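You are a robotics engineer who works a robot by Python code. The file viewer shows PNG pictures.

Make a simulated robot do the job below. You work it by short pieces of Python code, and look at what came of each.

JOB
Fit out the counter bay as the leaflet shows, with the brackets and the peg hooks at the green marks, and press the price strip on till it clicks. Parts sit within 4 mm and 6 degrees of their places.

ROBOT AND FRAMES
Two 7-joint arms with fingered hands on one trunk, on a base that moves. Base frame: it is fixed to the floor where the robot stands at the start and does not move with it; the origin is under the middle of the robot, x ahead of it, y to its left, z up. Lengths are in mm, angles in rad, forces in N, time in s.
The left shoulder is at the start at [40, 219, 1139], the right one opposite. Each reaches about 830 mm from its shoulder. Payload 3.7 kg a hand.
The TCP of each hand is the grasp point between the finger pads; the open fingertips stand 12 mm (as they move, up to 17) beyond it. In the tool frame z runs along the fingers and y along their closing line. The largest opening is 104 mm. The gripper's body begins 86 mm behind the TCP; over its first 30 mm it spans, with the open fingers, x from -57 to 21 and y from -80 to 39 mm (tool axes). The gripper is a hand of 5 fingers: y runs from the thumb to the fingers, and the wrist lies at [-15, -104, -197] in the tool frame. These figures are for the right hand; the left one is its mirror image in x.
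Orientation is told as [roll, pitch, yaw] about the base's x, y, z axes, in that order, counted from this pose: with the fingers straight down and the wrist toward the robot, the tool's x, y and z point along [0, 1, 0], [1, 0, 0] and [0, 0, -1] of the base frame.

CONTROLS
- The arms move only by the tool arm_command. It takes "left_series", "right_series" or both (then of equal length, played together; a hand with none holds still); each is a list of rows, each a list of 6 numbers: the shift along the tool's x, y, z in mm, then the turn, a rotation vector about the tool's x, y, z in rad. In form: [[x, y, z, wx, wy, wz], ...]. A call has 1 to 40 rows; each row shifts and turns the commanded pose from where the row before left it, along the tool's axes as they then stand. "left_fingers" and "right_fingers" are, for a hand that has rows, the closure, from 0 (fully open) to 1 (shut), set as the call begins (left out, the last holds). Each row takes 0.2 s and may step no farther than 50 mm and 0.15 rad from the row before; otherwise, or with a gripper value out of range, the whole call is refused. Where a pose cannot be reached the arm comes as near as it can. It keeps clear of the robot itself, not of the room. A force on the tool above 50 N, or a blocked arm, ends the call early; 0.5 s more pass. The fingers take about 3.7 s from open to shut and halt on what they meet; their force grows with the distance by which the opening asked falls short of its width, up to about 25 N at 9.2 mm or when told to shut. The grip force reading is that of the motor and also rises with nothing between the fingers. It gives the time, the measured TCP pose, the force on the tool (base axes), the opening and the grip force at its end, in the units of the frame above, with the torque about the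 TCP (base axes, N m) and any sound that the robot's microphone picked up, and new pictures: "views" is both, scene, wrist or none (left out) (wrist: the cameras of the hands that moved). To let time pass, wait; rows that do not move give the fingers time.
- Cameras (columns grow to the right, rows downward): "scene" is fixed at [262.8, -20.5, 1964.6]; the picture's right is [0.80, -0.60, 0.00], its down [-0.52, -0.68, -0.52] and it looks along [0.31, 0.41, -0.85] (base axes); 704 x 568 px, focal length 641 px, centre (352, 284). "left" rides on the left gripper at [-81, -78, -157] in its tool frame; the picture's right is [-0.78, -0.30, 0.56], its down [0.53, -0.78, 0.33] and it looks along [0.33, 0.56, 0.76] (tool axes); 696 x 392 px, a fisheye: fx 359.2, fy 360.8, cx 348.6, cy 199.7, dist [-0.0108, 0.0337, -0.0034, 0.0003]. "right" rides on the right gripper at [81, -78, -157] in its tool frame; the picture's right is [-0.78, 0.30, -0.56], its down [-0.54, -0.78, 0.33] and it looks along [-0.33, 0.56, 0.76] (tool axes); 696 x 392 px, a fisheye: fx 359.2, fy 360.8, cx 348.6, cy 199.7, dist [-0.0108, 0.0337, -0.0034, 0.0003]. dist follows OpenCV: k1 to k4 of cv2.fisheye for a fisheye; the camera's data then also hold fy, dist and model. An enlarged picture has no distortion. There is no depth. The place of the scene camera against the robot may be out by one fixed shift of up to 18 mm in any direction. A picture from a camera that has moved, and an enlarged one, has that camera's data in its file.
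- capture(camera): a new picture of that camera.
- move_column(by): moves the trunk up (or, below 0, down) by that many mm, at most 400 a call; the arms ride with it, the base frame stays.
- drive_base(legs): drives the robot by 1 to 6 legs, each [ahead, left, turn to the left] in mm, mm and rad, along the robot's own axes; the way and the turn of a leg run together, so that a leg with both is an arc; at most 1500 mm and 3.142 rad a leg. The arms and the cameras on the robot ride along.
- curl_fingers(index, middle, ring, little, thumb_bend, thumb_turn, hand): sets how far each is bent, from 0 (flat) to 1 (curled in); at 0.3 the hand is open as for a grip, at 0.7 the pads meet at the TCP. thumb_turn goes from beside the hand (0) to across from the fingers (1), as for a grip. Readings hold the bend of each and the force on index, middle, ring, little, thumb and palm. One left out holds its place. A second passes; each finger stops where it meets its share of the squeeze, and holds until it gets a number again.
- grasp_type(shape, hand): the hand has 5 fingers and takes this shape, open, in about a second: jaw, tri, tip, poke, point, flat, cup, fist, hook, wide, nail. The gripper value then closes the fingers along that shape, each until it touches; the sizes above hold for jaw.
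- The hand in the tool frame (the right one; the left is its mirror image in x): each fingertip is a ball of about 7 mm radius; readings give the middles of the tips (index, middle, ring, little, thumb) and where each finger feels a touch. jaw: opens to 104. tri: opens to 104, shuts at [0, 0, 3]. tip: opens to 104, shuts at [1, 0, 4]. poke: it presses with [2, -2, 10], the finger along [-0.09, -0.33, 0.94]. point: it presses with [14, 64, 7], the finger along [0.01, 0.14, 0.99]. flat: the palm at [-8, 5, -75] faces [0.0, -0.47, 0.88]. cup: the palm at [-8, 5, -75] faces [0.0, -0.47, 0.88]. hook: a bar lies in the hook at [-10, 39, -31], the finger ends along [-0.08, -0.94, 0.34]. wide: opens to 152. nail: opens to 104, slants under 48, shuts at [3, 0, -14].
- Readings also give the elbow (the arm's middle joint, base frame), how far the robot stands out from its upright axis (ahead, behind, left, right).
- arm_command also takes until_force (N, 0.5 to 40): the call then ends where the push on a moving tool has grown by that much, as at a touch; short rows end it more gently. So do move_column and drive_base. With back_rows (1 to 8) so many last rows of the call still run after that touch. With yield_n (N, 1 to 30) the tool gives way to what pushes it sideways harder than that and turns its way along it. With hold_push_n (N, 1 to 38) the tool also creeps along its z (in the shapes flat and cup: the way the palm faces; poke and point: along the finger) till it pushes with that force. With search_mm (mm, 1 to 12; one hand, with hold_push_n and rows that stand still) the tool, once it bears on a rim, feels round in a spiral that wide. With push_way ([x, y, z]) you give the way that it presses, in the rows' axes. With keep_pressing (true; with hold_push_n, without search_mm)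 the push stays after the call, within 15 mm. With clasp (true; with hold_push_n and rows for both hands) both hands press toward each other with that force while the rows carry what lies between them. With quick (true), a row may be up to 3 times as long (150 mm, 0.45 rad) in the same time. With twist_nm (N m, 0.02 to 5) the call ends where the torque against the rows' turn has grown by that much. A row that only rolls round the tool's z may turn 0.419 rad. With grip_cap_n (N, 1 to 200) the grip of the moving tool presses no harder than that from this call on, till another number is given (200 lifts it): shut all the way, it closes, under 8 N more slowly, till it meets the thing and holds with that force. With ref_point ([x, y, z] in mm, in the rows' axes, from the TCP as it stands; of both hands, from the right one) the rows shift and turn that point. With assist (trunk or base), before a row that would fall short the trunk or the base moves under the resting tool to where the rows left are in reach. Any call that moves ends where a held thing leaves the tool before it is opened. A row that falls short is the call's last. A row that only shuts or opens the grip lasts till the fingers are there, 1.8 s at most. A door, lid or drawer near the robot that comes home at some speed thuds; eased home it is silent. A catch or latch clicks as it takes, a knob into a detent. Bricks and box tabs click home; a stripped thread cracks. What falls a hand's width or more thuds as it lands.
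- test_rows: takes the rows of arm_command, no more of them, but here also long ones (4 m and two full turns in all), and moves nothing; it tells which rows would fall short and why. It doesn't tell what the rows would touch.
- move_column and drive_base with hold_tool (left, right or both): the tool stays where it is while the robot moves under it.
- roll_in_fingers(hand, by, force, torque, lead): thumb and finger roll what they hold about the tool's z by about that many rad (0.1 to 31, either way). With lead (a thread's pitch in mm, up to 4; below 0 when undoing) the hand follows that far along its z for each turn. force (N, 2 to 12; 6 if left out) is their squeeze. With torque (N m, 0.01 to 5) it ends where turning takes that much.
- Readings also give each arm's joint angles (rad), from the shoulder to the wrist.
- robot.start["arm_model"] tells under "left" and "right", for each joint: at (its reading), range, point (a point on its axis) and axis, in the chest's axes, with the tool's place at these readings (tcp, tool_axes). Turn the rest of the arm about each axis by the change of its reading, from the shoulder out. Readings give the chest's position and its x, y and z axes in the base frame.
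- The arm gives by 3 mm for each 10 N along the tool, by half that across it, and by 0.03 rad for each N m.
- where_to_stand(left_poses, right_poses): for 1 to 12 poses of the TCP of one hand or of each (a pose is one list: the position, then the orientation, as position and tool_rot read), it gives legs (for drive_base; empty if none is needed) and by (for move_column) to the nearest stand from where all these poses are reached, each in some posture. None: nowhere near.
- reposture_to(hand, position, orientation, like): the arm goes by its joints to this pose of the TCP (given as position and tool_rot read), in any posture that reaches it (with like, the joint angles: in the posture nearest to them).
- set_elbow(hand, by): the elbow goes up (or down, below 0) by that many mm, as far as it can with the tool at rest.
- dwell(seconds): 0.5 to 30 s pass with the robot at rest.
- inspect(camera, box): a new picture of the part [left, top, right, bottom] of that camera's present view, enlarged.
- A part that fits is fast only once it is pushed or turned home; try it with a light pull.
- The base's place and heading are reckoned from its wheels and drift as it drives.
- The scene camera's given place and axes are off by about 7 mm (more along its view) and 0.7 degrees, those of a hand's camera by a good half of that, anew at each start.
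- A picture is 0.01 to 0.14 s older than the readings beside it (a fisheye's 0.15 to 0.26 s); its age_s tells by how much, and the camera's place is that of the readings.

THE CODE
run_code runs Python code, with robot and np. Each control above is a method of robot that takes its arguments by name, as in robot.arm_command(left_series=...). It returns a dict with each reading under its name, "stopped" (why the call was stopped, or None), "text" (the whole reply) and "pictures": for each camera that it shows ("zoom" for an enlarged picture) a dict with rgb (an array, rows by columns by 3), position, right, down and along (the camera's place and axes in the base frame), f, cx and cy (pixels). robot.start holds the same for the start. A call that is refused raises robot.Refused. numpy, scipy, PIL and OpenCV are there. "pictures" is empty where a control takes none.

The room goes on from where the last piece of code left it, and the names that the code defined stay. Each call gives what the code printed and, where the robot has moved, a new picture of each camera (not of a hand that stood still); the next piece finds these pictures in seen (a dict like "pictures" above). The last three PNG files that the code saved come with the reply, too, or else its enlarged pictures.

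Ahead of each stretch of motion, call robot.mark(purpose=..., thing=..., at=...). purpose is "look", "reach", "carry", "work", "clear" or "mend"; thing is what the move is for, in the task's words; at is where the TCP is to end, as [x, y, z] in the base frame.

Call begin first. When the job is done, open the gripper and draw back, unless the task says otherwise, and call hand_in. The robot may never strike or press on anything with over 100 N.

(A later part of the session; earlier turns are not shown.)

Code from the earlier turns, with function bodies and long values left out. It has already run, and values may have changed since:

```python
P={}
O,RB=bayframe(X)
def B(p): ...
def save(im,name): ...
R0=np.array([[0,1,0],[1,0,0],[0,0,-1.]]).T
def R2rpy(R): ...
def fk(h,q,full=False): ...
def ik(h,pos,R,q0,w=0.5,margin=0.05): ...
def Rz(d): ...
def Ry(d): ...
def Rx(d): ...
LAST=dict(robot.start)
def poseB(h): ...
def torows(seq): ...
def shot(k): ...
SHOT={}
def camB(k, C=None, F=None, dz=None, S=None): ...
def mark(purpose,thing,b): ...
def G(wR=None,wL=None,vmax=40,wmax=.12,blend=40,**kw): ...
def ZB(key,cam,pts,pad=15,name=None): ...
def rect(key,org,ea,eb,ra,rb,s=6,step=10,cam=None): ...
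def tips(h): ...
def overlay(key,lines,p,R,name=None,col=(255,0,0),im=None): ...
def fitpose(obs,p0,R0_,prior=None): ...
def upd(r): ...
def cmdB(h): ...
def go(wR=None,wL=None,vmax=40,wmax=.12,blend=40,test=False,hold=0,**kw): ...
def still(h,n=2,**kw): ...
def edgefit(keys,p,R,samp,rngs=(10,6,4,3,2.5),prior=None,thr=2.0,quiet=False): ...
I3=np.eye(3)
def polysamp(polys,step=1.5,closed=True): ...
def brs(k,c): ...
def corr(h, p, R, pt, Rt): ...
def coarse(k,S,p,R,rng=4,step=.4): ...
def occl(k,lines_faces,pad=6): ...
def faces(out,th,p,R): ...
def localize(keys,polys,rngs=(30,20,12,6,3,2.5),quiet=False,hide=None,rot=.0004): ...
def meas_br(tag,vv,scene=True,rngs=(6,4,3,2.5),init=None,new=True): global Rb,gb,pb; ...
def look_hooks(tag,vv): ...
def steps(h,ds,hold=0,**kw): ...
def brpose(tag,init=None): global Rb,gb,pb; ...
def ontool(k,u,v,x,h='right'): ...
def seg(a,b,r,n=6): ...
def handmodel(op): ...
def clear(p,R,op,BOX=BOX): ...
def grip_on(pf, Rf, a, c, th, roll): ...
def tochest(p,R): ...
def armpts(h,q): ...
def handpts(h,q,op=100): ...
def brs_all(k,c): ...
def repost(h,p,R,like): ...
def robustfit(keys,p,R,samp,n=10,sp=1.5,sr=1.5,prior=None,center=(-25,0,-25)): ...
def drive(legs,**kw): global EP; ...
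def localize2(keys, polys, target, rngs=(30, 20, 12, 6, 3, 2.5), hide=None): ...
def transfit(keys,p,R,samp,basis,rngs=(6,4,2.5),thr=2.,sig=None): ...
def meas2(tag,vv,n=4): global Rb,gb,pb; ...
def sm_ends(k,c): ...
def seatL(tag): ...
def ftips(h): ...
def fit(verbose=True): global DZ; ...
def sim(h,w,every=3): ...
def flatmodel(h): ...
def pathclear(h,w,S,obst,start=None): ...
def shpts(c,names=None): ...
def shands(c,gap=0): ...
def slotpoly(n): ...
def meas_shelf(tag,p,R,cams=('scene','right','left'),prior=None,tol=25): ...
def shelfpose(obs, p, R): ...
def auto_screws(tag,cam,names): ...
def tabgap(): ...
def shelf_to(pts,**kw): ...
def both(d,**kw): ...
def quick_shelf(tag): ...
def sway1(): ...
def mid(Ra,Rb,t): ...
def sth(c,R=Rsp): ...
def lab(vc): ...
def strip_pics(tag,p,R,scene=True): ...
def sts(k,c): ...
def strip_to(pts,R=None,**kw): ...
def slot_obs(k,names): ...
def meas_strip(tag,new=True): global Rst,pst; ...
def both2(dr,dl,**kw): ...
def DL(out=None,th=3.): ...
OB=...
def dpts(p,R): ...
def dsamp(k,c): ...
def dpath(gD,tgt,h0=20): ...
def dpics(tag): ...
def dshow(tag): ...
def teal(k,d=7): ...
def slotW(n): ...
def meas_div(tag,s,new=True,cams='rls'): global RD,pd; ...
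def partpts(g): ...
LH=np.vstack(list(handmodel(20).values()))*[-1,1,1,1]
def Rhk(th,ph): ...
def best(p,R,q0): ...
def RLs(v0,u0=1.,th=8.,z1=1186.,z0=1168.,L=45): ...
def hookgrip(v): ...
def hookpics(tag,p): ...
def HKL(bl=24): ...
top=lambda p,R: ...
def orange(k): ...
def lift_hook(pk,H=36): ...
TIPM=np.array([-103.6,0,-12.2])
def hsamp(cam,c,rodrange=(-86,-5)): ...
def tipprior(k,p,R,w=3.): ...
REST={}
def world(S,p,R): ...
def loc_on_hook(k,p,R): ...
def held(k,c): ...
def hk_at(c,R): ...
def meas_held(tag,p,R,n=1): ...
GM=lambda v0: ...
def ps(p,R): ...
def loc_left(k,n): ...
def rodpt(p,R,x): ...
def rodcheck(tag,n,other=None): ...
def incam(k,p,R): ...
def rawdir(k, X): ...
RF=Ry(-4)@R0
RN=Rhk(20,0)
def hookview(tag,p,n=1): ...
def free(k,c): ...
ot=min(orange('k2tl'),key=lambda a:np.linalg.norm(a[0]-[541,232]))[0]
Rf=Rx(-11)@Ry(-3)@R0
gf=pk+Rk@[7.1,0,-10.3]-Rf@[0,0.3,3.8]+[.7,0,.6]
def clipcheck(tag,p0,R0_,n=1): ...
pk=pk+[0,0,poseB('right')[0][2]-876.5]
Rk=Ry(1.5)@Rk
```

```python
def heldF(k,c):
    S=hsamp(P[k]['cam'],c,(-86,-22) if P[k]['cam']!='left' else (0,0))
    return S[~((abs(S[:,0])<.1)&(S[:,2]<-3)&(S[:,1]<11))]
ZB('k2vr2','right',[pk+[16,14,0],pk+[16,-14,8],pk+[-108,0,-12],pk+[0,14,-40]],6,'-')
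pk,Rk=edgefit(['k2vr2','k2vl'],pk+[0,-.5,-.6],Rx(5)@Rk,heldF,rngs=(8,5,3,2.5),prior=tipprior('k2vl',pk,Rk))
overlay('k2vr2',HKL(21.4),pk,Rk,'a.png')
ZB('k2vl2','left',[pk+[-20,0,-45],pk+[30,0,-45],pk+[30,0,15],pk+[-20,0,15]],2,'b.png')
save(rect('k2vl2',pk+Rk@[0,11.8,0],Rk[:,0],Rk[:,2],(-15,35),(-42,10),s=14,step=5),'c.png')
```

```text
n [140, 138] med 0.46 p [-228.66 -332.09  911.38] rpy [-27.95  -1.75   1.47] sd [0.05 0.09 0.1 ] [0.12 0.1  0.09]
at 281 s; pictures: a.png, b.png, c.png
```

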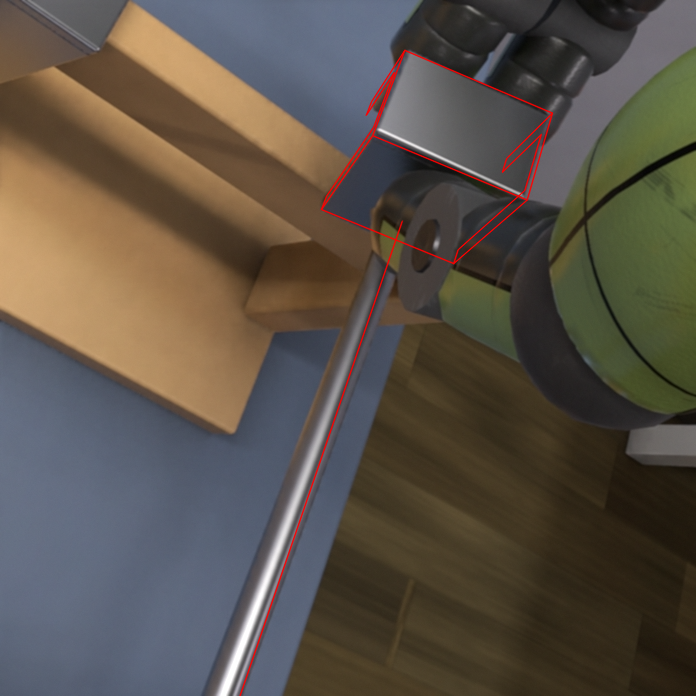

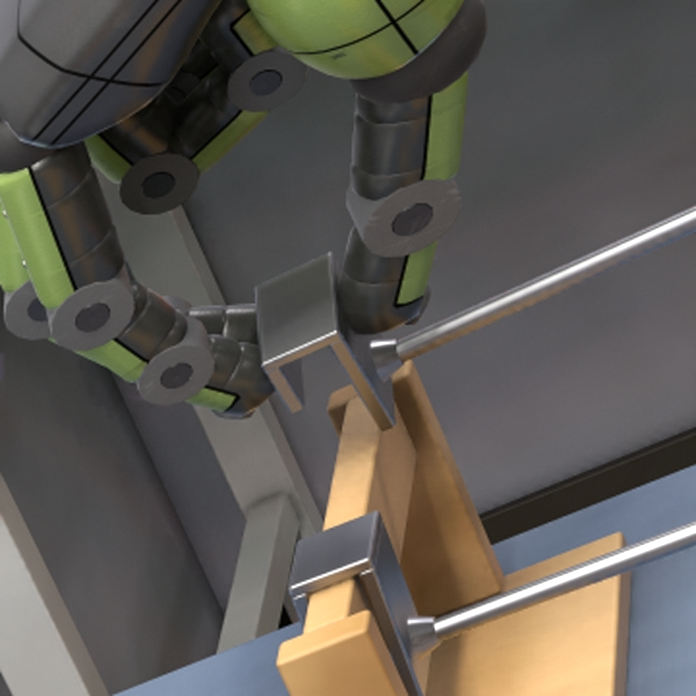

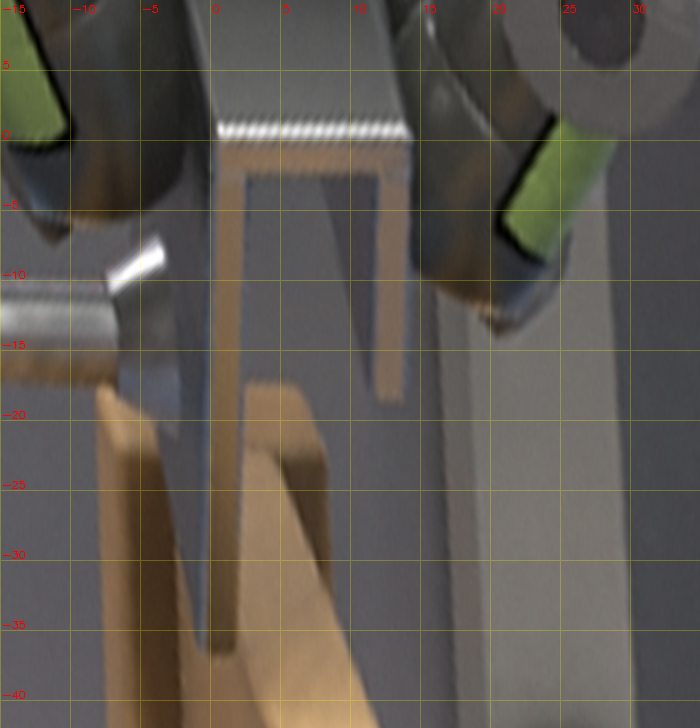

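```python
RT=Ry(-6.5);pt2=np.array([-292,-350,838.9])
pc,Rc=cmdB('right');pe,Re=corr('right',pk,Rk,pt2+[0,0,5],Rx(-1.2)@Ry(-5.5))
w=[(pc+[-58,-10,4],mid(Rc,Re,.6)),(pe+[0,0,20],Re),(pe,Re)]
OB['stand']=(np.array([-224.5,-370,853]),np.array([-216,-240,873]));OB['base']=(np.array([-242,-386,802]),np.array([-198,-234,809]));OB['table']=(np.array([-416,-415,700]),np.array([200,900,802]))
HMt=np.vstack([v for k,v in handmodel(13).items() if k not in 'rl']);print(pathclear('right',w,HMt,OB),np.degrees(R2rpy(Re)))
r=G(w,vmax=22,wmax=.08,blend=25,hold=3)
pk,Rk=pt2+[0,0,5],Ry(-5.5)
hookview('k2w',pk);ZB('k2wr2','right',[pk+[16,14,0],pk+[16,-14,8],pk+[-108,0,-12],pk+[0,14,-40]],6,'-')
pk,Rk=edgefit(['k2wr2','k2wl'],pk,Rk,heldF,rngs=(14,9,5,3,2.5),prior=tipprior('k2wl',pk,Rk))
overlay('k2wr2',HKL(19),pk,Rk,'a.png');overlay('k2wl',HKL(19),pk,Rk,'b.png');print('lowest',(pk+Rk@[0,12,-37]).round(1),(pk+Rk@[0,-12,-37]).round(1),(pk+Rk@[-86,0,-27.1]).round(1))
```

```text
{'stand': 19, 'rod1': 53, 'table': 22, 'post': 14, 'base': 28} [15.776 -4.819 -0.548]
t 286.0 stopped: None []
  right p [-283.  -353.9  836.8] err [ 0.3 -0.9 -1.2] rpy [15.5 -4.5 -0.6] F [-0.1  0.  -0.6] M [-0.02 -0.02 -0.03] w 12.2 ff [5.0, 4.0, 0.0, 0.0, 9.2, 0.1] q [-0.61  1.69 -0.48  1.22  0.47  0.65  1.41]
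[-0.43 -0.42  0.93] [-0.46  2.01  0.16]
 n [156, 94] med 0.61 p [-291.15 -350.64  843.57] rpy [ 1.75 -2.25 -1.05] sd [0.05 0.04 0.09] [0.16 0.21 0.09]
lowest [-289.5 -337.5  807. ] [-289.9 -361.5  806.2] [-376.  -348.3  813.1]
at 286 s; pictures: scene, right, a.png, b.png
```

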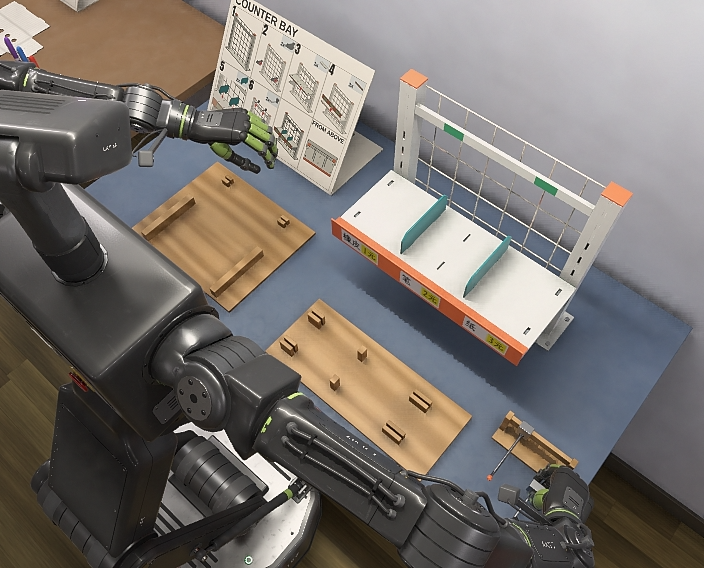

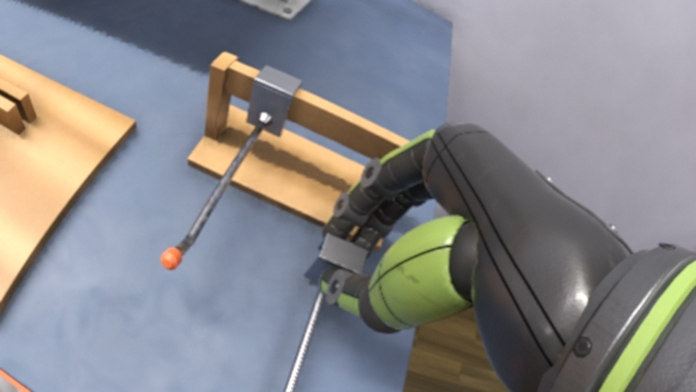

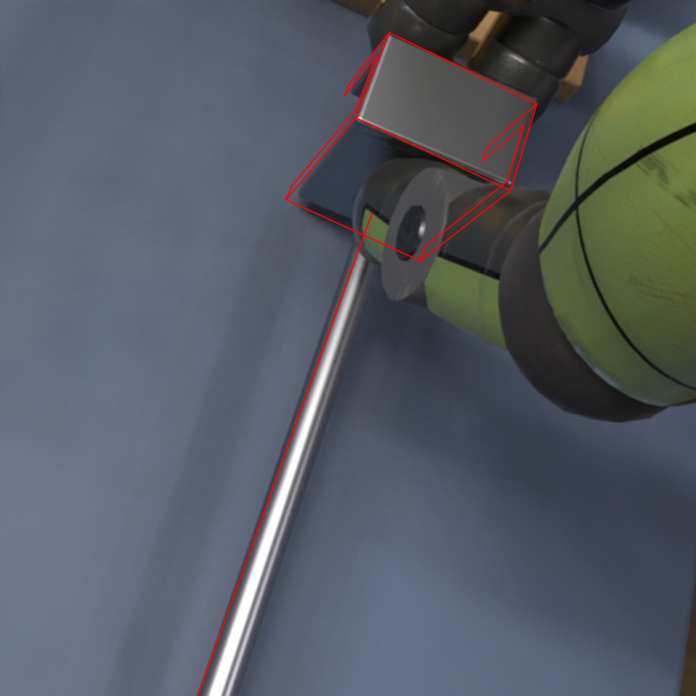

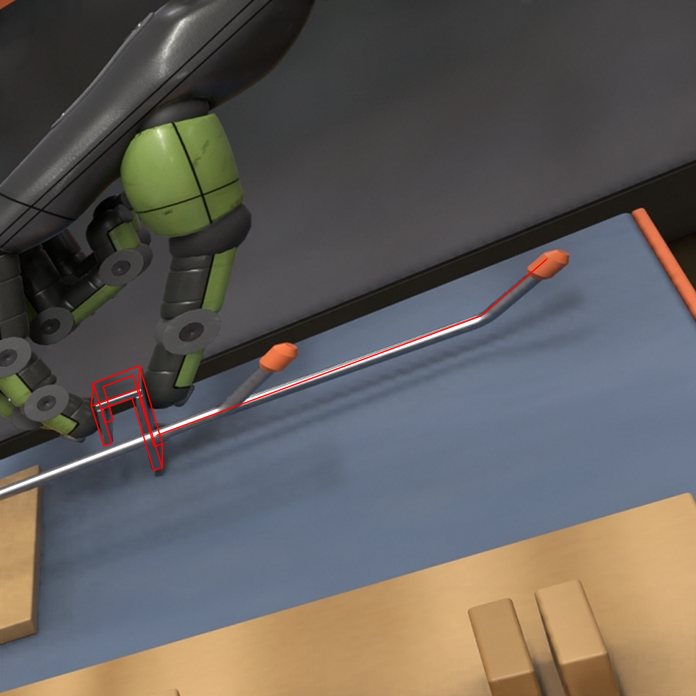

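```python
pe,Re=corr('right',pk,Rk,np.array([-291.5,-350.5,837.6]),Rz(-1)@Ry(-6)@Rx(1.2))
def longtest(w): 
    r=robot.test_rows(right_series=torows([cmdB('right')]+[(np.array(a,float),b) for a,b in w]));print([l for l in r['text'].split('\n') if 'fingertips' not in l])
w=[(pe,Re),(pe+[0,0,60],Re),([-287,-352,880],RN),([-285,-352,836],RN),([-285,-345,900],RN),([-270,-250,1090],Rz(15)@RN),([-120,20,1200],Rz(15)@RN),([5,90,1208],Rhk(13,0))]
longtest(w);sim('right',w,3)
```

```text
['every row is in reach']
right 0 [-283. -353.  838.] [-0.59  1.7  -0.51  1.23  0.51  0.65  1.38] 0.0 elbow [-536. -289. 1242.]
right 3 [-283. -353.  876.] [-0.42  1.83 -0.78  1.34  0.8   0.72  1.18] 0.0 elbow [-526. -284. 1281.]
right 6 [-284. -353.  890.] [-0.22  1.91 -0.99  1.56  1.21  0.52  1.02] 0.0 elbow [-537. -278. 1311.]
right 9 [-285. -353.  887.] [-0.21  1.95 -1.    1.74  2.    0.42  0.54] 0.0 elbow [-536. -275. 1324.]
right 12 [-286. -352.  884.] [-0.49  2.06 -0.8   1.87  2.68  0.57  0.32] 0.0 elbow [-490. -261. 1339.]
right 15 [-287. -352.  882.] [-1.1   2.56 -0.7   1.94  2.86  0.72  1.13] 0.0 elbow [-331. -158. 1328.]
right 18 [-285. -351.  849.] [-1.15  2.56 -0.67  1.87  2.86  0.58  1.31] 29.1 elbow [-326. -159. 1316.]
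right 21 [-280. -316.  958.] [-0.7   2.57 -0.82  2.1   2.86  0.55  1.  ] 31.0 elbow [-392. -159. 1415.]
right 24 [-272. -263. 1063.] [-0.18  2.57 -0.93  2.25  2.86  0.39  0.61] 63.5 elbow [-511. -161. 1477.]
right 27 [-229. -177. 1120.] [-0.06  2.57 -0.82  2.31  2.86  0.34  0.58] 122.9 elbow [-539. -159. 1483.]
right 30 [-175.  -79. 1159.] [-0.08  2.57 -0.56  2.22  2.86  0.13  0.72] 182.1 elbow [-530. -156. 1484.]
right 33 [-117.   15. 1197.] [-0.65  2.57  0.9   1.91  1.59 -1.58  2.51] 0.0 elbow [-393. -133. 1438.]
right 36 [ -22.   75. 1206.] [-1.15  2.57  1.49  1.58  1.3  -1.94  2.42] 70.5 elbow [-314. -129. 1337.]
right 38 [   5.   90. 1208.] [-1.15  2.57  1.47  1.54  1.31 -1.9   2.42] 102.1 elbow [-314. -129. 1337.]
at 286 s; pictures: scene
```

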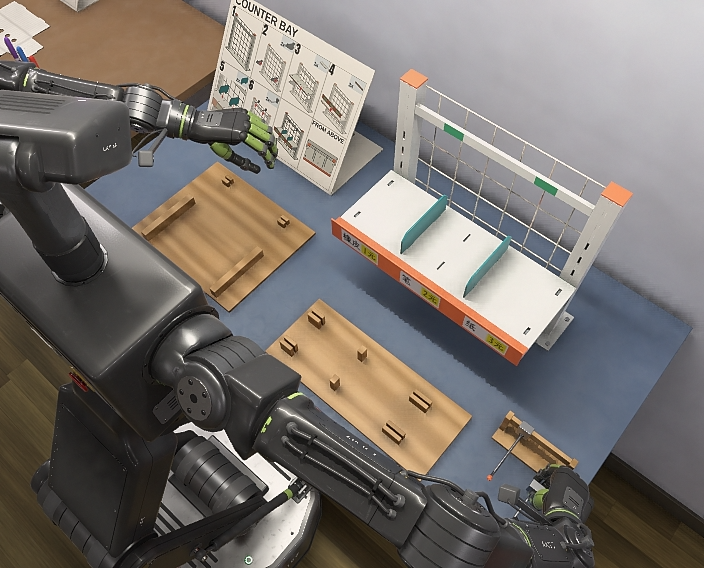

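```python
r=G([(pe,Re)],vmax=2.2,wmax=.03,hold=3,until_force=1.5)
pk,Rk=np.array([-291.5,-350.5,838.9]),Rz(-1)@Ry(-6.5)
hookview('k2x',pk);overlay('k2xl',HKL(19),pk,Rk,'b.png');
```

```text
t 287.6 stopped: stopped in row 5 (right hand): the force on the tool changed by as much as was asked; the commanded pose now lies on the row's line, as far along as the tool got ["stopped in row 5 (right hand): the force on the tool changed by as much as was asked; the commanded pose now lies on the row's line, as far along as the tool got"]
  right p [-283.3 -353.5  834.2] err [0. 0. 0.] rpy [15.2 -8.2 -0.5] F [-0.2 -0.2  0.5] M [-0.02  0.   -0.02] w 12.3 ff [5.2, 4.1, 0.0, 0.0, 9.3, 0.0] q [-0.55  1.66 -0.54  1.22  0.57  0.67  1.29]
[-0.54 -0.4   0.86] [-0.34  0.84 -0.11]
at 288 s; pictures: scene, right, b.png
```

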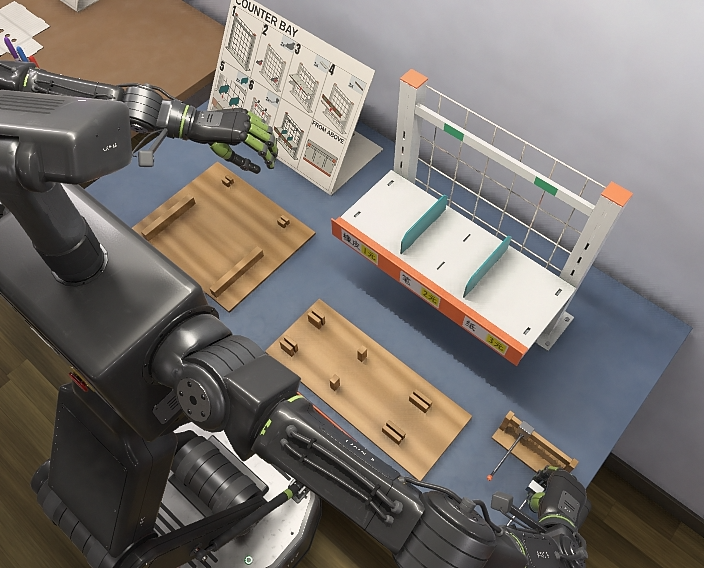

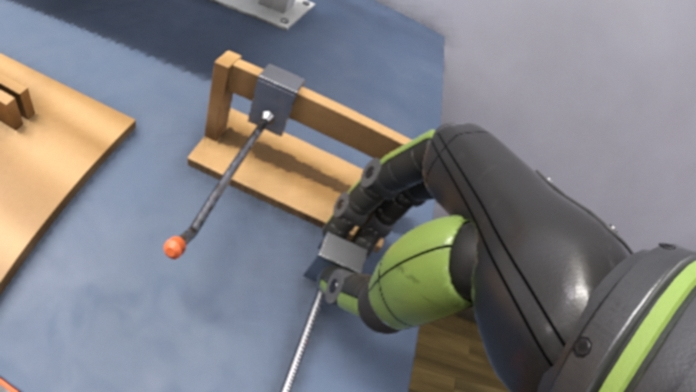

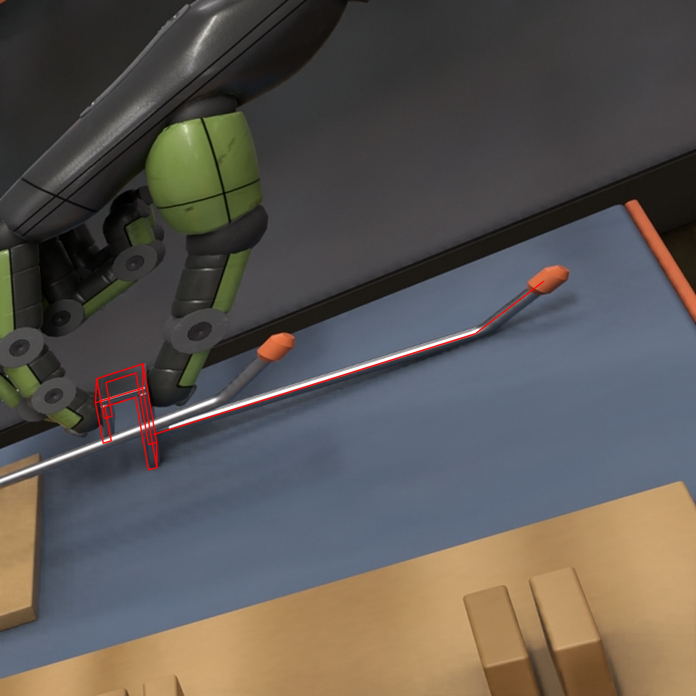

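```python
pc,Rc=cmdB('right');mark('clear','peg hook',pc+[-5,0,72])
r=still('right',2,right_fingers=0.75)
r=G([(pc+[-2,0,25],Rc),(pc+[-5,0,72],mid(Rc,RF,.6))],vmax=25,blend=12)
r=upd(robot.grasp_type(shape='tip',hand='right'));tips('right')
hookview('k2y',pk);ZB('k2yr2','right',[pk+[16,14,0],pk+[16,-14,8],pk+[-108,0,-22],pk+[0,14,-40]],6,'-')
def free(k,c): return hsamp(P[k]['cam'],c,(-86,-5) if P[k]['cam']!='left' else (0,0))
pk,Rk=edgefit(['k2yr2','k2yl'],pk,Rk,free,rngs=(10,6,4,3,2.5),prior=tipprior('k2yl',pk,Rk))
overlay('k2yr2',HKL(19),pk,Rk,'a.png');overlay('k2yl',HKL(19),pk,Rk,'b.png');overlay('k2ys',HKL(19),pk,Rk,'c.png');
```

```text
t 289.1 stopped: None []
  right p [-283.5 -353.5  834.1] err [-0.2  0.  -0.1] rpy [15.2 -8.1 -0.5] F [0.1 0.  0.1] M [-0.01  0.01  0.03] w 26.5 ff [0.0, 0.0, 0.0, 0.0, 0.0, 0.0] q [-0.55  1.66 -0.54  1.22  0.57  0.67  1.29]
t 290.7 stopped: None []
  right p [-289.  -354.4  905.3] err [-0.7 -0.9 -0.9] rpy [ 6.  -5.7 -0.2] F [-0.6  0.  -0.7] M [-0.01 -0.01  0.01] w 26.5 ff [0.1, 0.0, 0.0, 0.1, 0.1, 0.1] q [-0.3   1.99 -0.92  1.53  0.96  0.56  1.  ]
right [[1.3, 58.3, 3.4], [-8.9, -4.1, -45.8], [-25.5, -7.7, -56.2], [-36.3, -8.4, -62.1], [0.2, -58.6, 2.0]] [0.31, 0.91, 0.95, 0.96, 0.33, 0.97] 0.0 {}
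[-0.72 -0.34  0.72] [-0.98  0.11 -0.67]
 n [193, 142] med 0.44 p [-292.   -349.68  839.7 ] rpy [ 1.75 -6.07 -1.03] sd [0.05 0.07 0.1 ] [0.16 0.1  0.06]
at 292 s; pictures: scene, right, a.png, b.png, c.png
```

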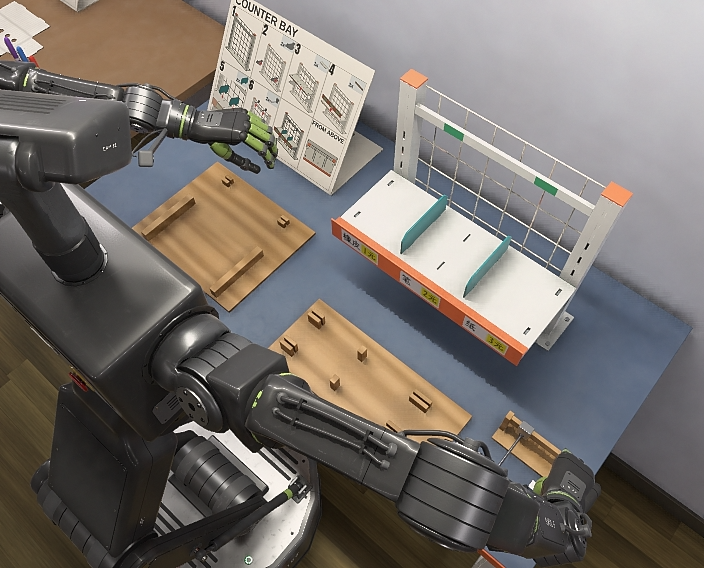

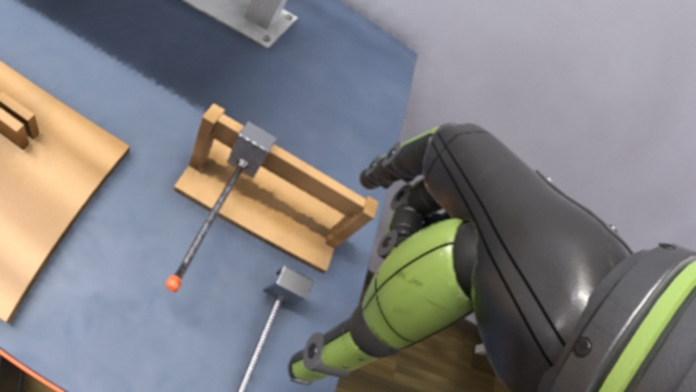

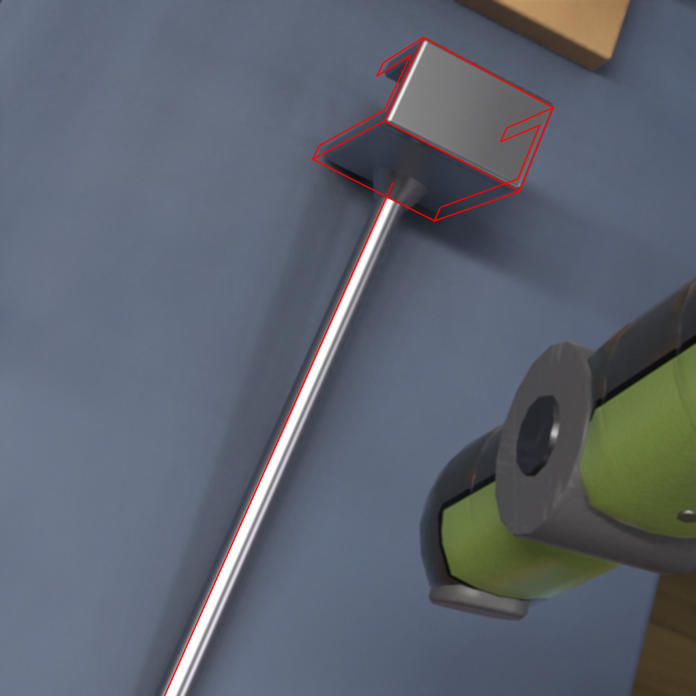

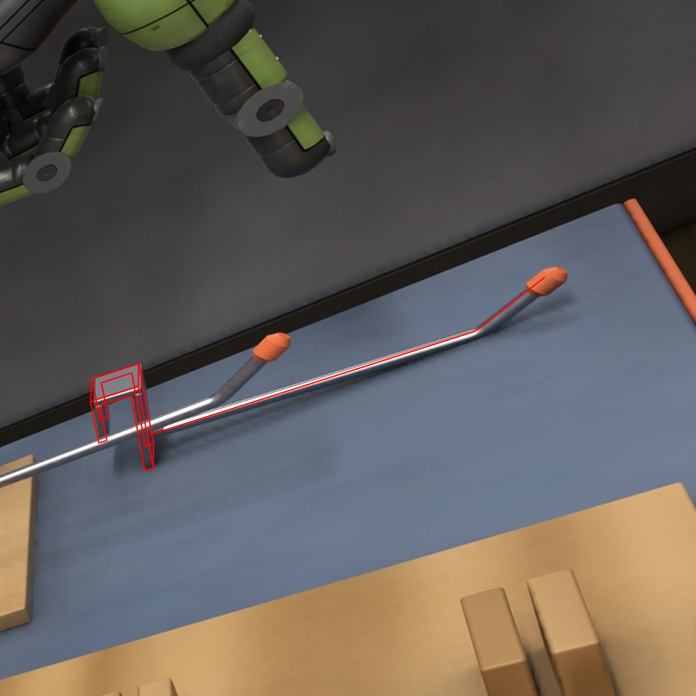

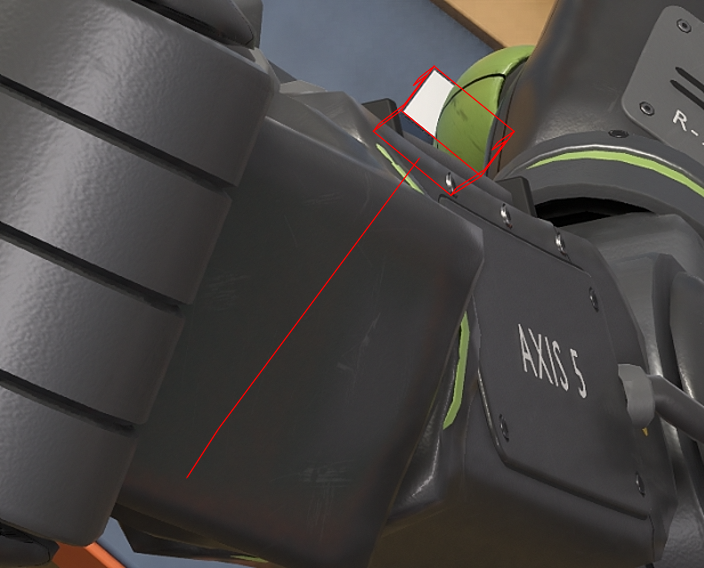

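```python
pk,Rk=np.array([-292,-349.9,839.2]),Rz(-1)@Ry(-6.3)
NEST=np.array([7.15,0,-7.6]);Rn=Rz(-1)@RN
gn=pk+Rk@NEST-Rn@[0.7,0,3.7];hvn=gn+[-10,0,55];print(gn)
qc=np.array(LAST['right_joint angles']);A=np.array(LAST['chest axes'])
def fkB(q):
    p,R=fk('right',q);return B(A.T@p+LAST['chest position']),RB.T@A.T@R
for like in ([1.5,1.6,-1.9,1.85,0.9,-1.1,2.0],[0.8,1.6,-1.4,1.85,0.7,-1.1,2.0],[0.3,1.7,-1.1,1.85,0.4,-1.,2.0],[-.1,1.9,-.9,1.85,0.2,-.8,2.0]):
    q,e=ik('right',*tochest(hvn,Rn),np.array(like));print(q.round(2),round(e,1),'elbow',armpts('right',q)[3].round(0))
    print('  ',[fkB(qc+t*(q-qc))[0].round(0) for t in (.2,.4,.6,.8)])
```

```text
[-285.983 -350.005  835.668]
[ 1.46  1.8  -2.04  1.99  0.51 -1.08  2.38] 0.0 elbow [-623. -287. 1223.]
   [array([-319., -375.,  892.]), array([-335., -377.,  877.]), array([-335., -370.,  866.]), array([-320., -359.,  868.])]
[ 0.83  1.77 -1.52  1.99  0.52 -1.01  2.53] 0.0 elbow [-599. -289. 1256.]
   [array([-311., -360.,  883.]), array([-322., -357.,  868.]), array([-322., -353.,  862.]), array([-312., -351.,  868.])]
[ 0.42  1.79 -1.18  1.99  0.52 -0.96  2.63] 0.0 elbow [-581. -287. 1276.]
   [array([-307., -351.,  880.]), array([-316., -346.,  865.]), array([-316., -344.,  860.]), array([-308., -346.,  867.])]
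[ 0.11  1.83 -0.94  1.99  0.51 -0.92  2.73] 0.0 elbow [-562. -284. 1294.]
   [array([-305., -346.,  878.]), array([-312., -339.,  863.]), array([-312., -338.,  858.]), array([-306., -342.,  867.])]
at 292 s; pictures: none, as the robot has not moved
```

```python
q,e=ik('right',*tochest(hvn+[0,0,45],Rn),np.array([0.8,1.7,-1.4,1.9,0.6,-1.1,2.3]))
w=[fkB(qc+t*(q-qc)) for t in (.2,.4,.6,.8)]
for p,R in w: print(p.round(0),np.degrees(R2rpy(R)).round(0))
w=[(np.array([-289+(p[0]+289)*.5,-352,z]),R) for (p,R),z in zip(w,(904,903,900,893))]+[(gn+[-6,0,32],Rn)]
go(w,wmax=.12,blend=20,test=2);sim('right',w,2)
def tipmodel(op): 
    M=handmodel(op);M['i']=M['i']-[5,0,0,0];return np.vstack([v for k,v in M.items() if k not in 'mrl']+[np.array(seg([-10,20,-32],[-40,20,-40],12))])
OB['hook2']=(np.array([-398,-362,802]),np.array([-276,-337,841]));OB['clip1']=(np.array([-228,-292,839]),np.array([-213,-268,877]))
print(pathclear('right',w[:2],tipmodel(100),OB),pathclear('right',w,tipmodel(45),OB))
```

```text
[-301. -358.  894.] [  9.   1. -19.]
[-306. -357.  890.] [ 10.   4. -38.]
[-306. -353.  894.] [ 11.   5. -56.]
[-302. -351.  908.] [ 14.   3. -74.]
17 rows: ['every row is in reach']
right 0 [-288. -353.  906.] [-0.29  2.   -0.92  1.55  0.96  0.55  0.99] 0.0 elbow [-522. -269. 1334.]
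right 2 [-290. -353.  906.] [-0.28  2.01 -0.93  1.58  1.02  0.49  1.02] 0.0 elbow [-522. -268. 1338.]
right 4 [-294. -352.  904.] [-0.26  2.04 -0.93  1.65  1.14  0.34  1.09] 0.0 elbow [-523. -264. 1347.]
right 6 [-296. -352.  903.] [-0.09  2.01 -0.98  1.72  1.32  0.11  1.05] 0.0 elbow [-545. -268. 1344.]
right 8 [-298. -352.  902.] [ 0.35  1.92 -1.19  1.78  1.02 -0.24  1.38] 0.0 elbow [-592. -278. 1315.]
right 10 [-297. -352.  900.] [ 0.5   1.89 -1.26  1.84  0.84 -0.45  1.72] 0.0 elbow [-602. -281. 1301.]
right 12 [-296. -352.  895.] [ 0.58  1.86 -1.31  1.89  0.7  -0.64  2.03] 0.0 elbow [-602. -284. 1288.]
right 14 [-294. -351.  883.] [ 0.62  1.79 -1.36  1.93  0.56 -0.82  2.35] 0.0 elbow [-594. -287. 1270.]
right 16 [-292. -350.  870.] [ 0.63  1.73 -1.39  1.94  0.48 -0.96  2.58] 0.0 elbow [-582. -290. 1253.]
right 17 [-292. -350.  868.] [ 0.63  1.72 -1.39  1.94  0.47 -0.98  2.61] 0.0 elbow [-580. -290. 1250.]
{'stand': 23, 'rod1': 44, 'post': 17, 'hook2': 48} {'stand': 39, 'rod1': 25, 'table': 54, 'post': 35, 'hook2': 21}
at 294 s; pictures: scene
```

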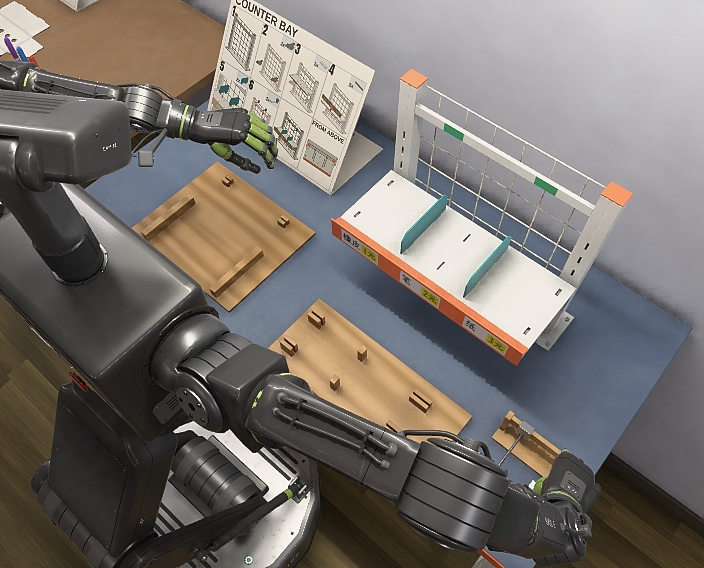

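```python
mark('reach','peg hook',gn)
r=G(w,wmax=.12,blend=20,right_fingers=0.64)
r=G([(gn,Rn)],vmax=10,hold=3,right_fingers=0.68);tips('right')
def nestcheck(tag,p0,R0_):
    hookpics(tag,p0);ZB(tag+'r','right',[p0+[25,35,0],p0+[25,-35,0],p0+[-25,35,0],p0+[-25,-35,0]],4,'-')
    sh,d=localize2([tag+'r'],polysamp([top(p0,R0_)],step=.7),p0);p,R=poseB('right')
    print('shift',sh.round(1),'tips in hook frame',[((p+sh+R@np.array(LAST['right_fingertips'][i])-p0)@R0_).round(1) for i in (0,4)])
    REST[9]=(p0,R0_);loc_left(tag+'l',9);overlay(tag+'r',HKL(19),p0,R0_,'a.png')
    ZB(tag+'l2','left',[p0+[-32,0,-45],p0+[28,0,-45],p0+[28,0,25],p0+[-32,0,25]],2,'-');k=tag+'l2'
    im=overlay(k,HKL(19),p0,R0_);cam=camB(k)
    for i in (0,4):
        c=p+sh+R@np.array(LAST['right_fingertips'][i]);ci=[c+7*(np.cos(a)*cam['right']+np.sin(a)*cam['down']) for a in np.linspace(0,6.283,40)];overlay(k,[ci],np.zeros(3),I3,im=im,col=(255,255,0))
    save(im,'b.png')
nestcheck('n2a',pk,Rk)
```

```text
t 297.9 stopped: None []
  right p [-291.5 -349.9  866.1] err [ 0.5  0.1 -1.6] rpy [ 19.8   0.2 -91.2] F [-0.4  0.1 -0.6] M [-0.   -0.01  0.02] w 37.0 ff [0.1, 0.0, 0.1, 0.0, 0.0, 0.1] q [ 0.72  1.71 -1.47  1.92  0.48 -0.98  2.59]
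t 299.8 stopped: None []
  right p [-284.6 -350.1  834.6] err [ 1.4 -0.1 -1.1] rpy [ 19.7   0.2 -91.2] F [ 0.1 -0.2 -0.3] M [-0.01  0.03  0.05] w 32.4 ff [0.0, 0.0, 0.0, 0.0, 0.0, 0.0] q [ 0.69  1.62 -1.5   1.84  0.43 -0.96  2.64]
right [[-0.7, 23.3, 3.7], [-9.0, -4.1, -47.0], [-25.1, -7.7, -54.5], [-35.7, -7.4, -61.0], [-0.1, -24.2, 1.9]] [0.57, 0.93, 0.95, 0.96, 0.58, 1.0] 0.0 {}
shift [-0.   0.4 -0.2] tips in hook frame [array([  6.8, -23. ,  -9.4]), array([ 7.2, 24.5, -7.4])]
at 300 s; pictures: scene, right, a.png, b.png
```

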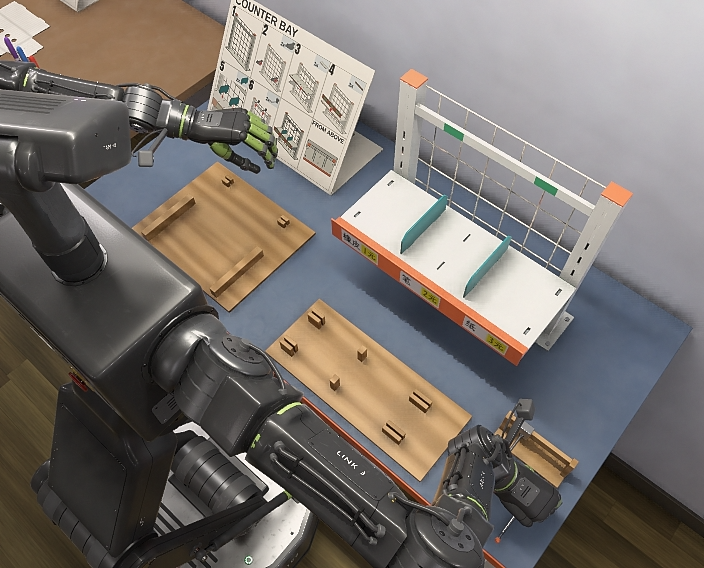

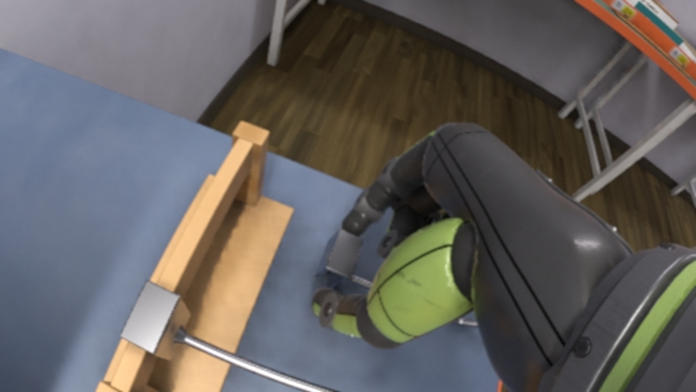

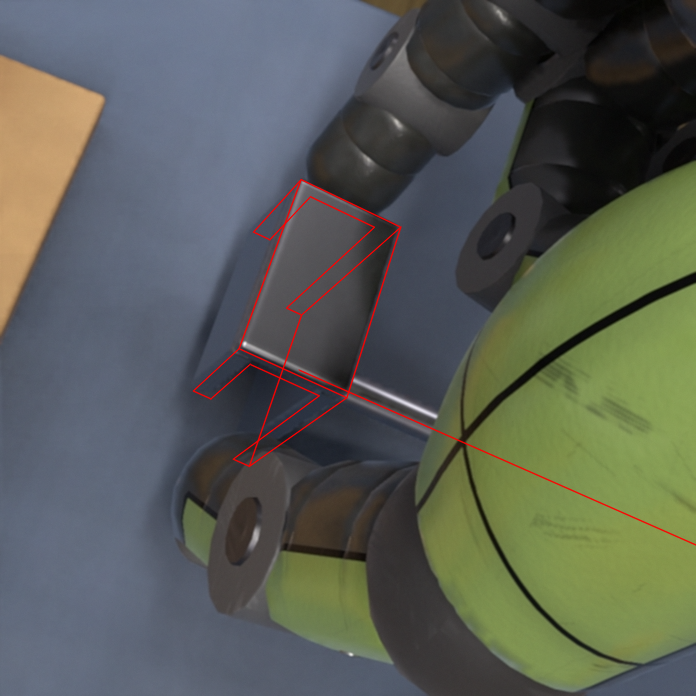

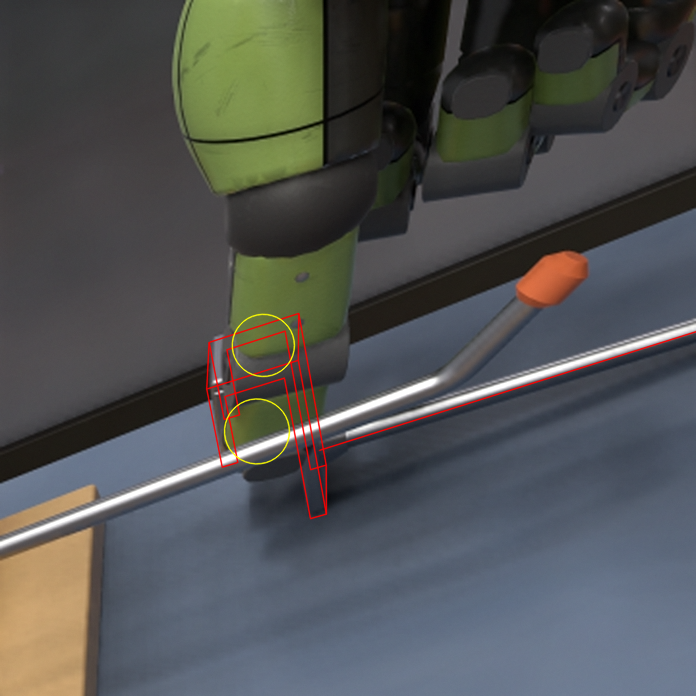

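```python
r=still('right',4,right_fingers=1.0,grip_cap_n=9);tips('right')
nestcheck('n2b',pk,Rk)
```

```text
t 301.6 stopped: None []
  right p [-284.5 -350.2  834.6] err [ 1.4 -0.2 -1.1] rpy [ 19.7   0.2 -91.2] F [ 0.1 -0.   0. ] M [-0.   -0.01  0.02] w 19.8 ff [3.3, 0.0, 0.0, 0.0, 3.3, 0.0] q [ 0.69  1.62 -1.5   1.84  0.43 -0.96  2.64]
right [[0.0, 16.8, 3.5], [-8.6, -3.2, -55.4], [-24.6, -7.4, -61.5], [-36.1, -7.1, -66.9], [0.2, -15.2, 2.3]] [0.62, 0.98, 0.99, 1.0, 0.64, 1.0] 4.0 {'right_touch': [[0.0, 14.6, 2.9], None, None, None, [-0.9, -9.6, 2.4]]}
shift [ 0.7  0.7 -0.4] tips in hook frame [array([  8.2, -16.3,  -9.4]), array([ 8.3, 15.7, -8.1])]
at 302 s; pictures: scene, right, a.png, b.png
```

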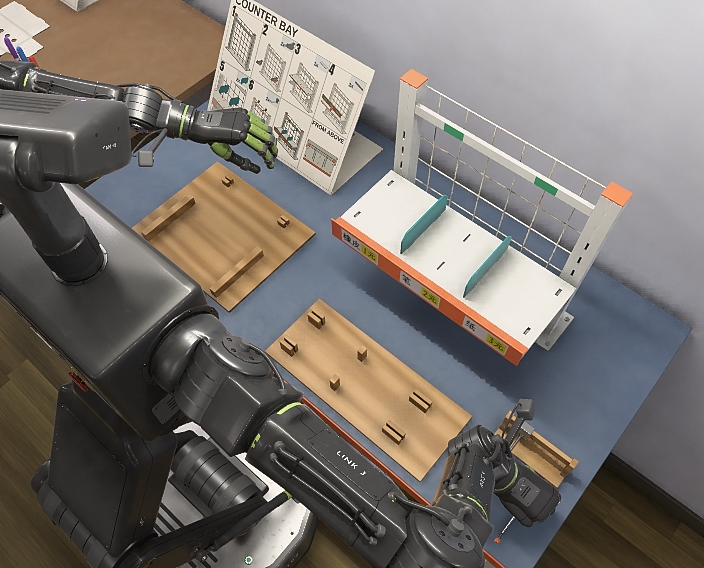

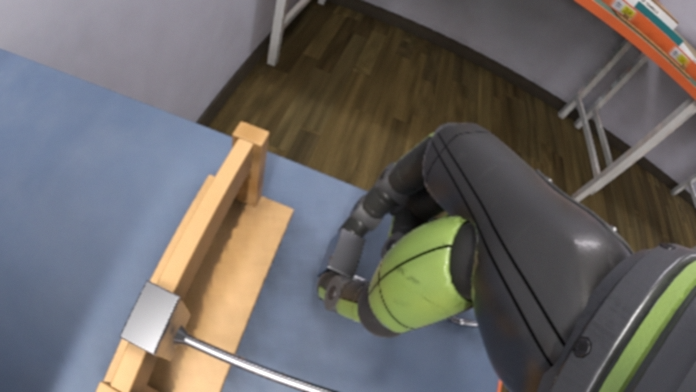

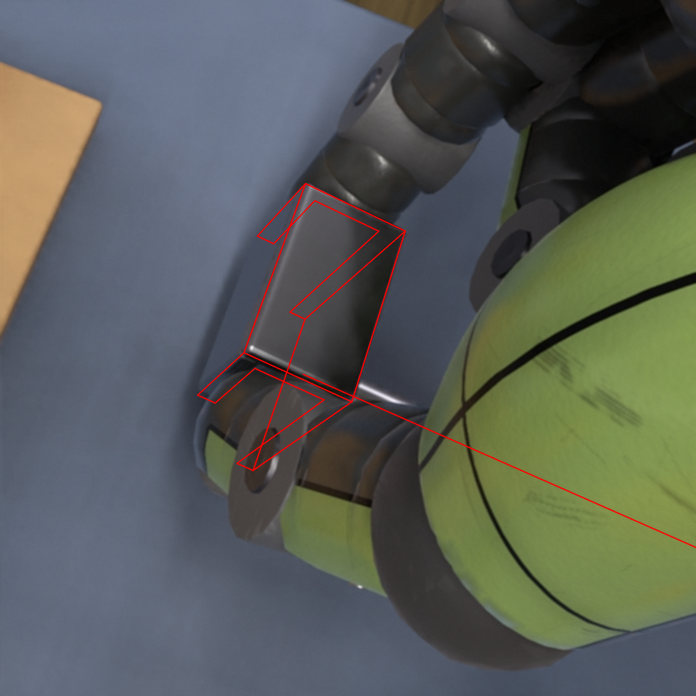

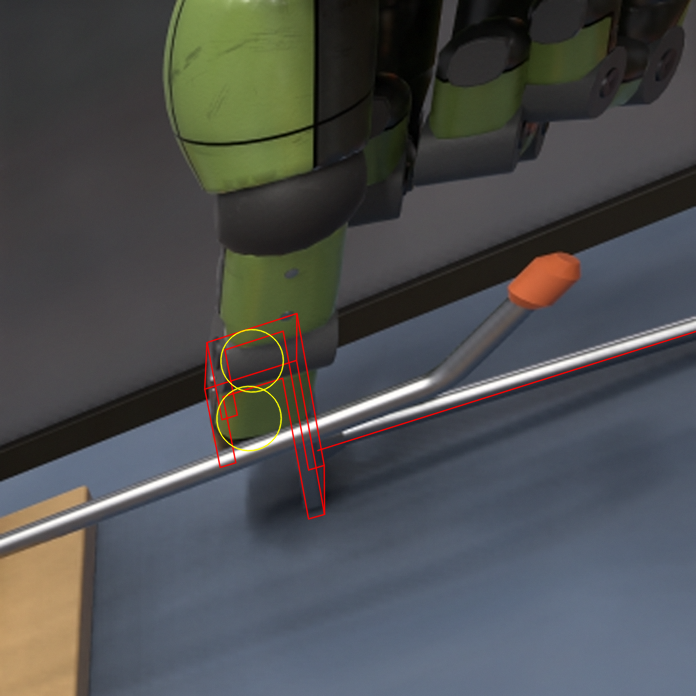

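```python
pc,Rc=cmdB('right');TN_=np.array([0,0.3,3.0])
def railhand(o,th,ph=-2.,pitch=0.):
    R=Rhk(th,ph);return np.array(o,float)+Ry(pitch)@NEST-R@TN_,R
def carrypath(v0,p0,R0_,th=10):
    pe,Re=railhand([-17,v0,1211],th)
    return [(p0+[-2,6,80],R0_),([-280,p0[1]+(v0-p0[1])*.25,1080],Rz(14)@RN),([-150,p0[1]+(v0-p0[1])*.8,1195],Rz(14)@Rhk(16,4)),(pe+[-30,-2,1],Re),(pe,Re)]
w=carrypath(90,pc,Rc);go(w,vmax=40,wmax=.1,test=2);sim('right',w)
OB.pop('hook2');lp,lR=poseB('left');LQ=LH[:,:3]@lR.T+lp;OB['lefthand']=((LQ-LH[:,3:]).min(0),(LQ+LH[:,3:]).max(0));OB['grid']=(np.array([24,-175,820]),np.array([29,175,1213]));OB['rail']=(np.array([1.2,-175,1167]),np.array([9.3,175,1187.3]))
HPTS=np.array([(0,12,0),(0,-12,0),(14.3,12,-19),(14.3,-12,-19),(2.5,12,-37),(2.5,-12,-37),(-45,0,-28),(-86,0,-27),(-108,0,-12)])
for sag in (0,20,40):
    S=np.c_[((HPTS-NEST)@Ry(-6.3-sag).T)@RN+TN_,np.zeros(len(HPTS))];print(sag,pathclear('right',w[1:],S,OB,start=w[0]))
print(pathclear('right',w,tipmodel(20),OB))
```

```text
22 rows: ['every row is in reach']
right 0 [-286. -350.  836.] [ 0.69  1.63 -1.5   1.85  0.41 -0.97  2.65] 0.0 elbow [-565. -291. 1226.]
right 3 [-287. -344.  900.] [ 0.74  1.77 -1.4   2.    0.55 -1.03  2.52] 0.0 elbow [-594. -288. 1260.]
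right 6 [-284. -291. 1000.] [ 0.82  1.94 -1.19  2.26  0.76 -1.16  2.28] 0.0 elbow [-634. -276. 1298.]
right 9 [-270. -223. 1087.] [ 0.9   1.92 -0.85  2.39  1.05 -1.42  2.09] 0.0 elbow [-632. -277. 1294.]
right 12 [-221. -130. 1132.] [ 1.57  1.37 -1.18  2.33  1.13 -2.01  2.19] 0.0 elbow [-485. -280. 1233.]
right 15 [-171.  -37. 1176.] [ 2.05  0.96 -1.63  2.11  1.37 -2.01  2.42] 0.0 elbow [-392. -222. 1316.]
right 18 [ -98.   43. 1201.] [ 2.1   0.53 -1.76  1.64  1.47 -2.01  2.47] 0.0 elbow [-320. -115. 1366.]
right 21 [ -19.   90. 1207.] [ 2.05  0.13 -1.89  0.99  1.47 -1.98  2.27] 0.0 elbow [-284.    4. 1366.]
right 22 [ -10.   90. 1206.] [ 2.03  0.11 -1.9   0.93  1.46 -1.97  2.23] 0.0 elbow [-282.   12. 1363.]
0 {'rail': 6, 'grid': 27, 'rod1': 51, 'post': 57}
20 {'rail': 7, 'grid': 24, 'stand': 55, 'rod1': 51, 'table': 52, 'post': 51}
40 {'rail': 0, 'grid': 20, 'stand': 47, 'rod1': 36, 'table': 25, 'post': 44, 'clip1': 57}
{'rail': 11, 'grid': 25, 'upL': 42, 'stand': 52, 'rod1': 24, 'table': 22, 'post': 47, 'base': 40}
at 302 s; pictures: scene
```

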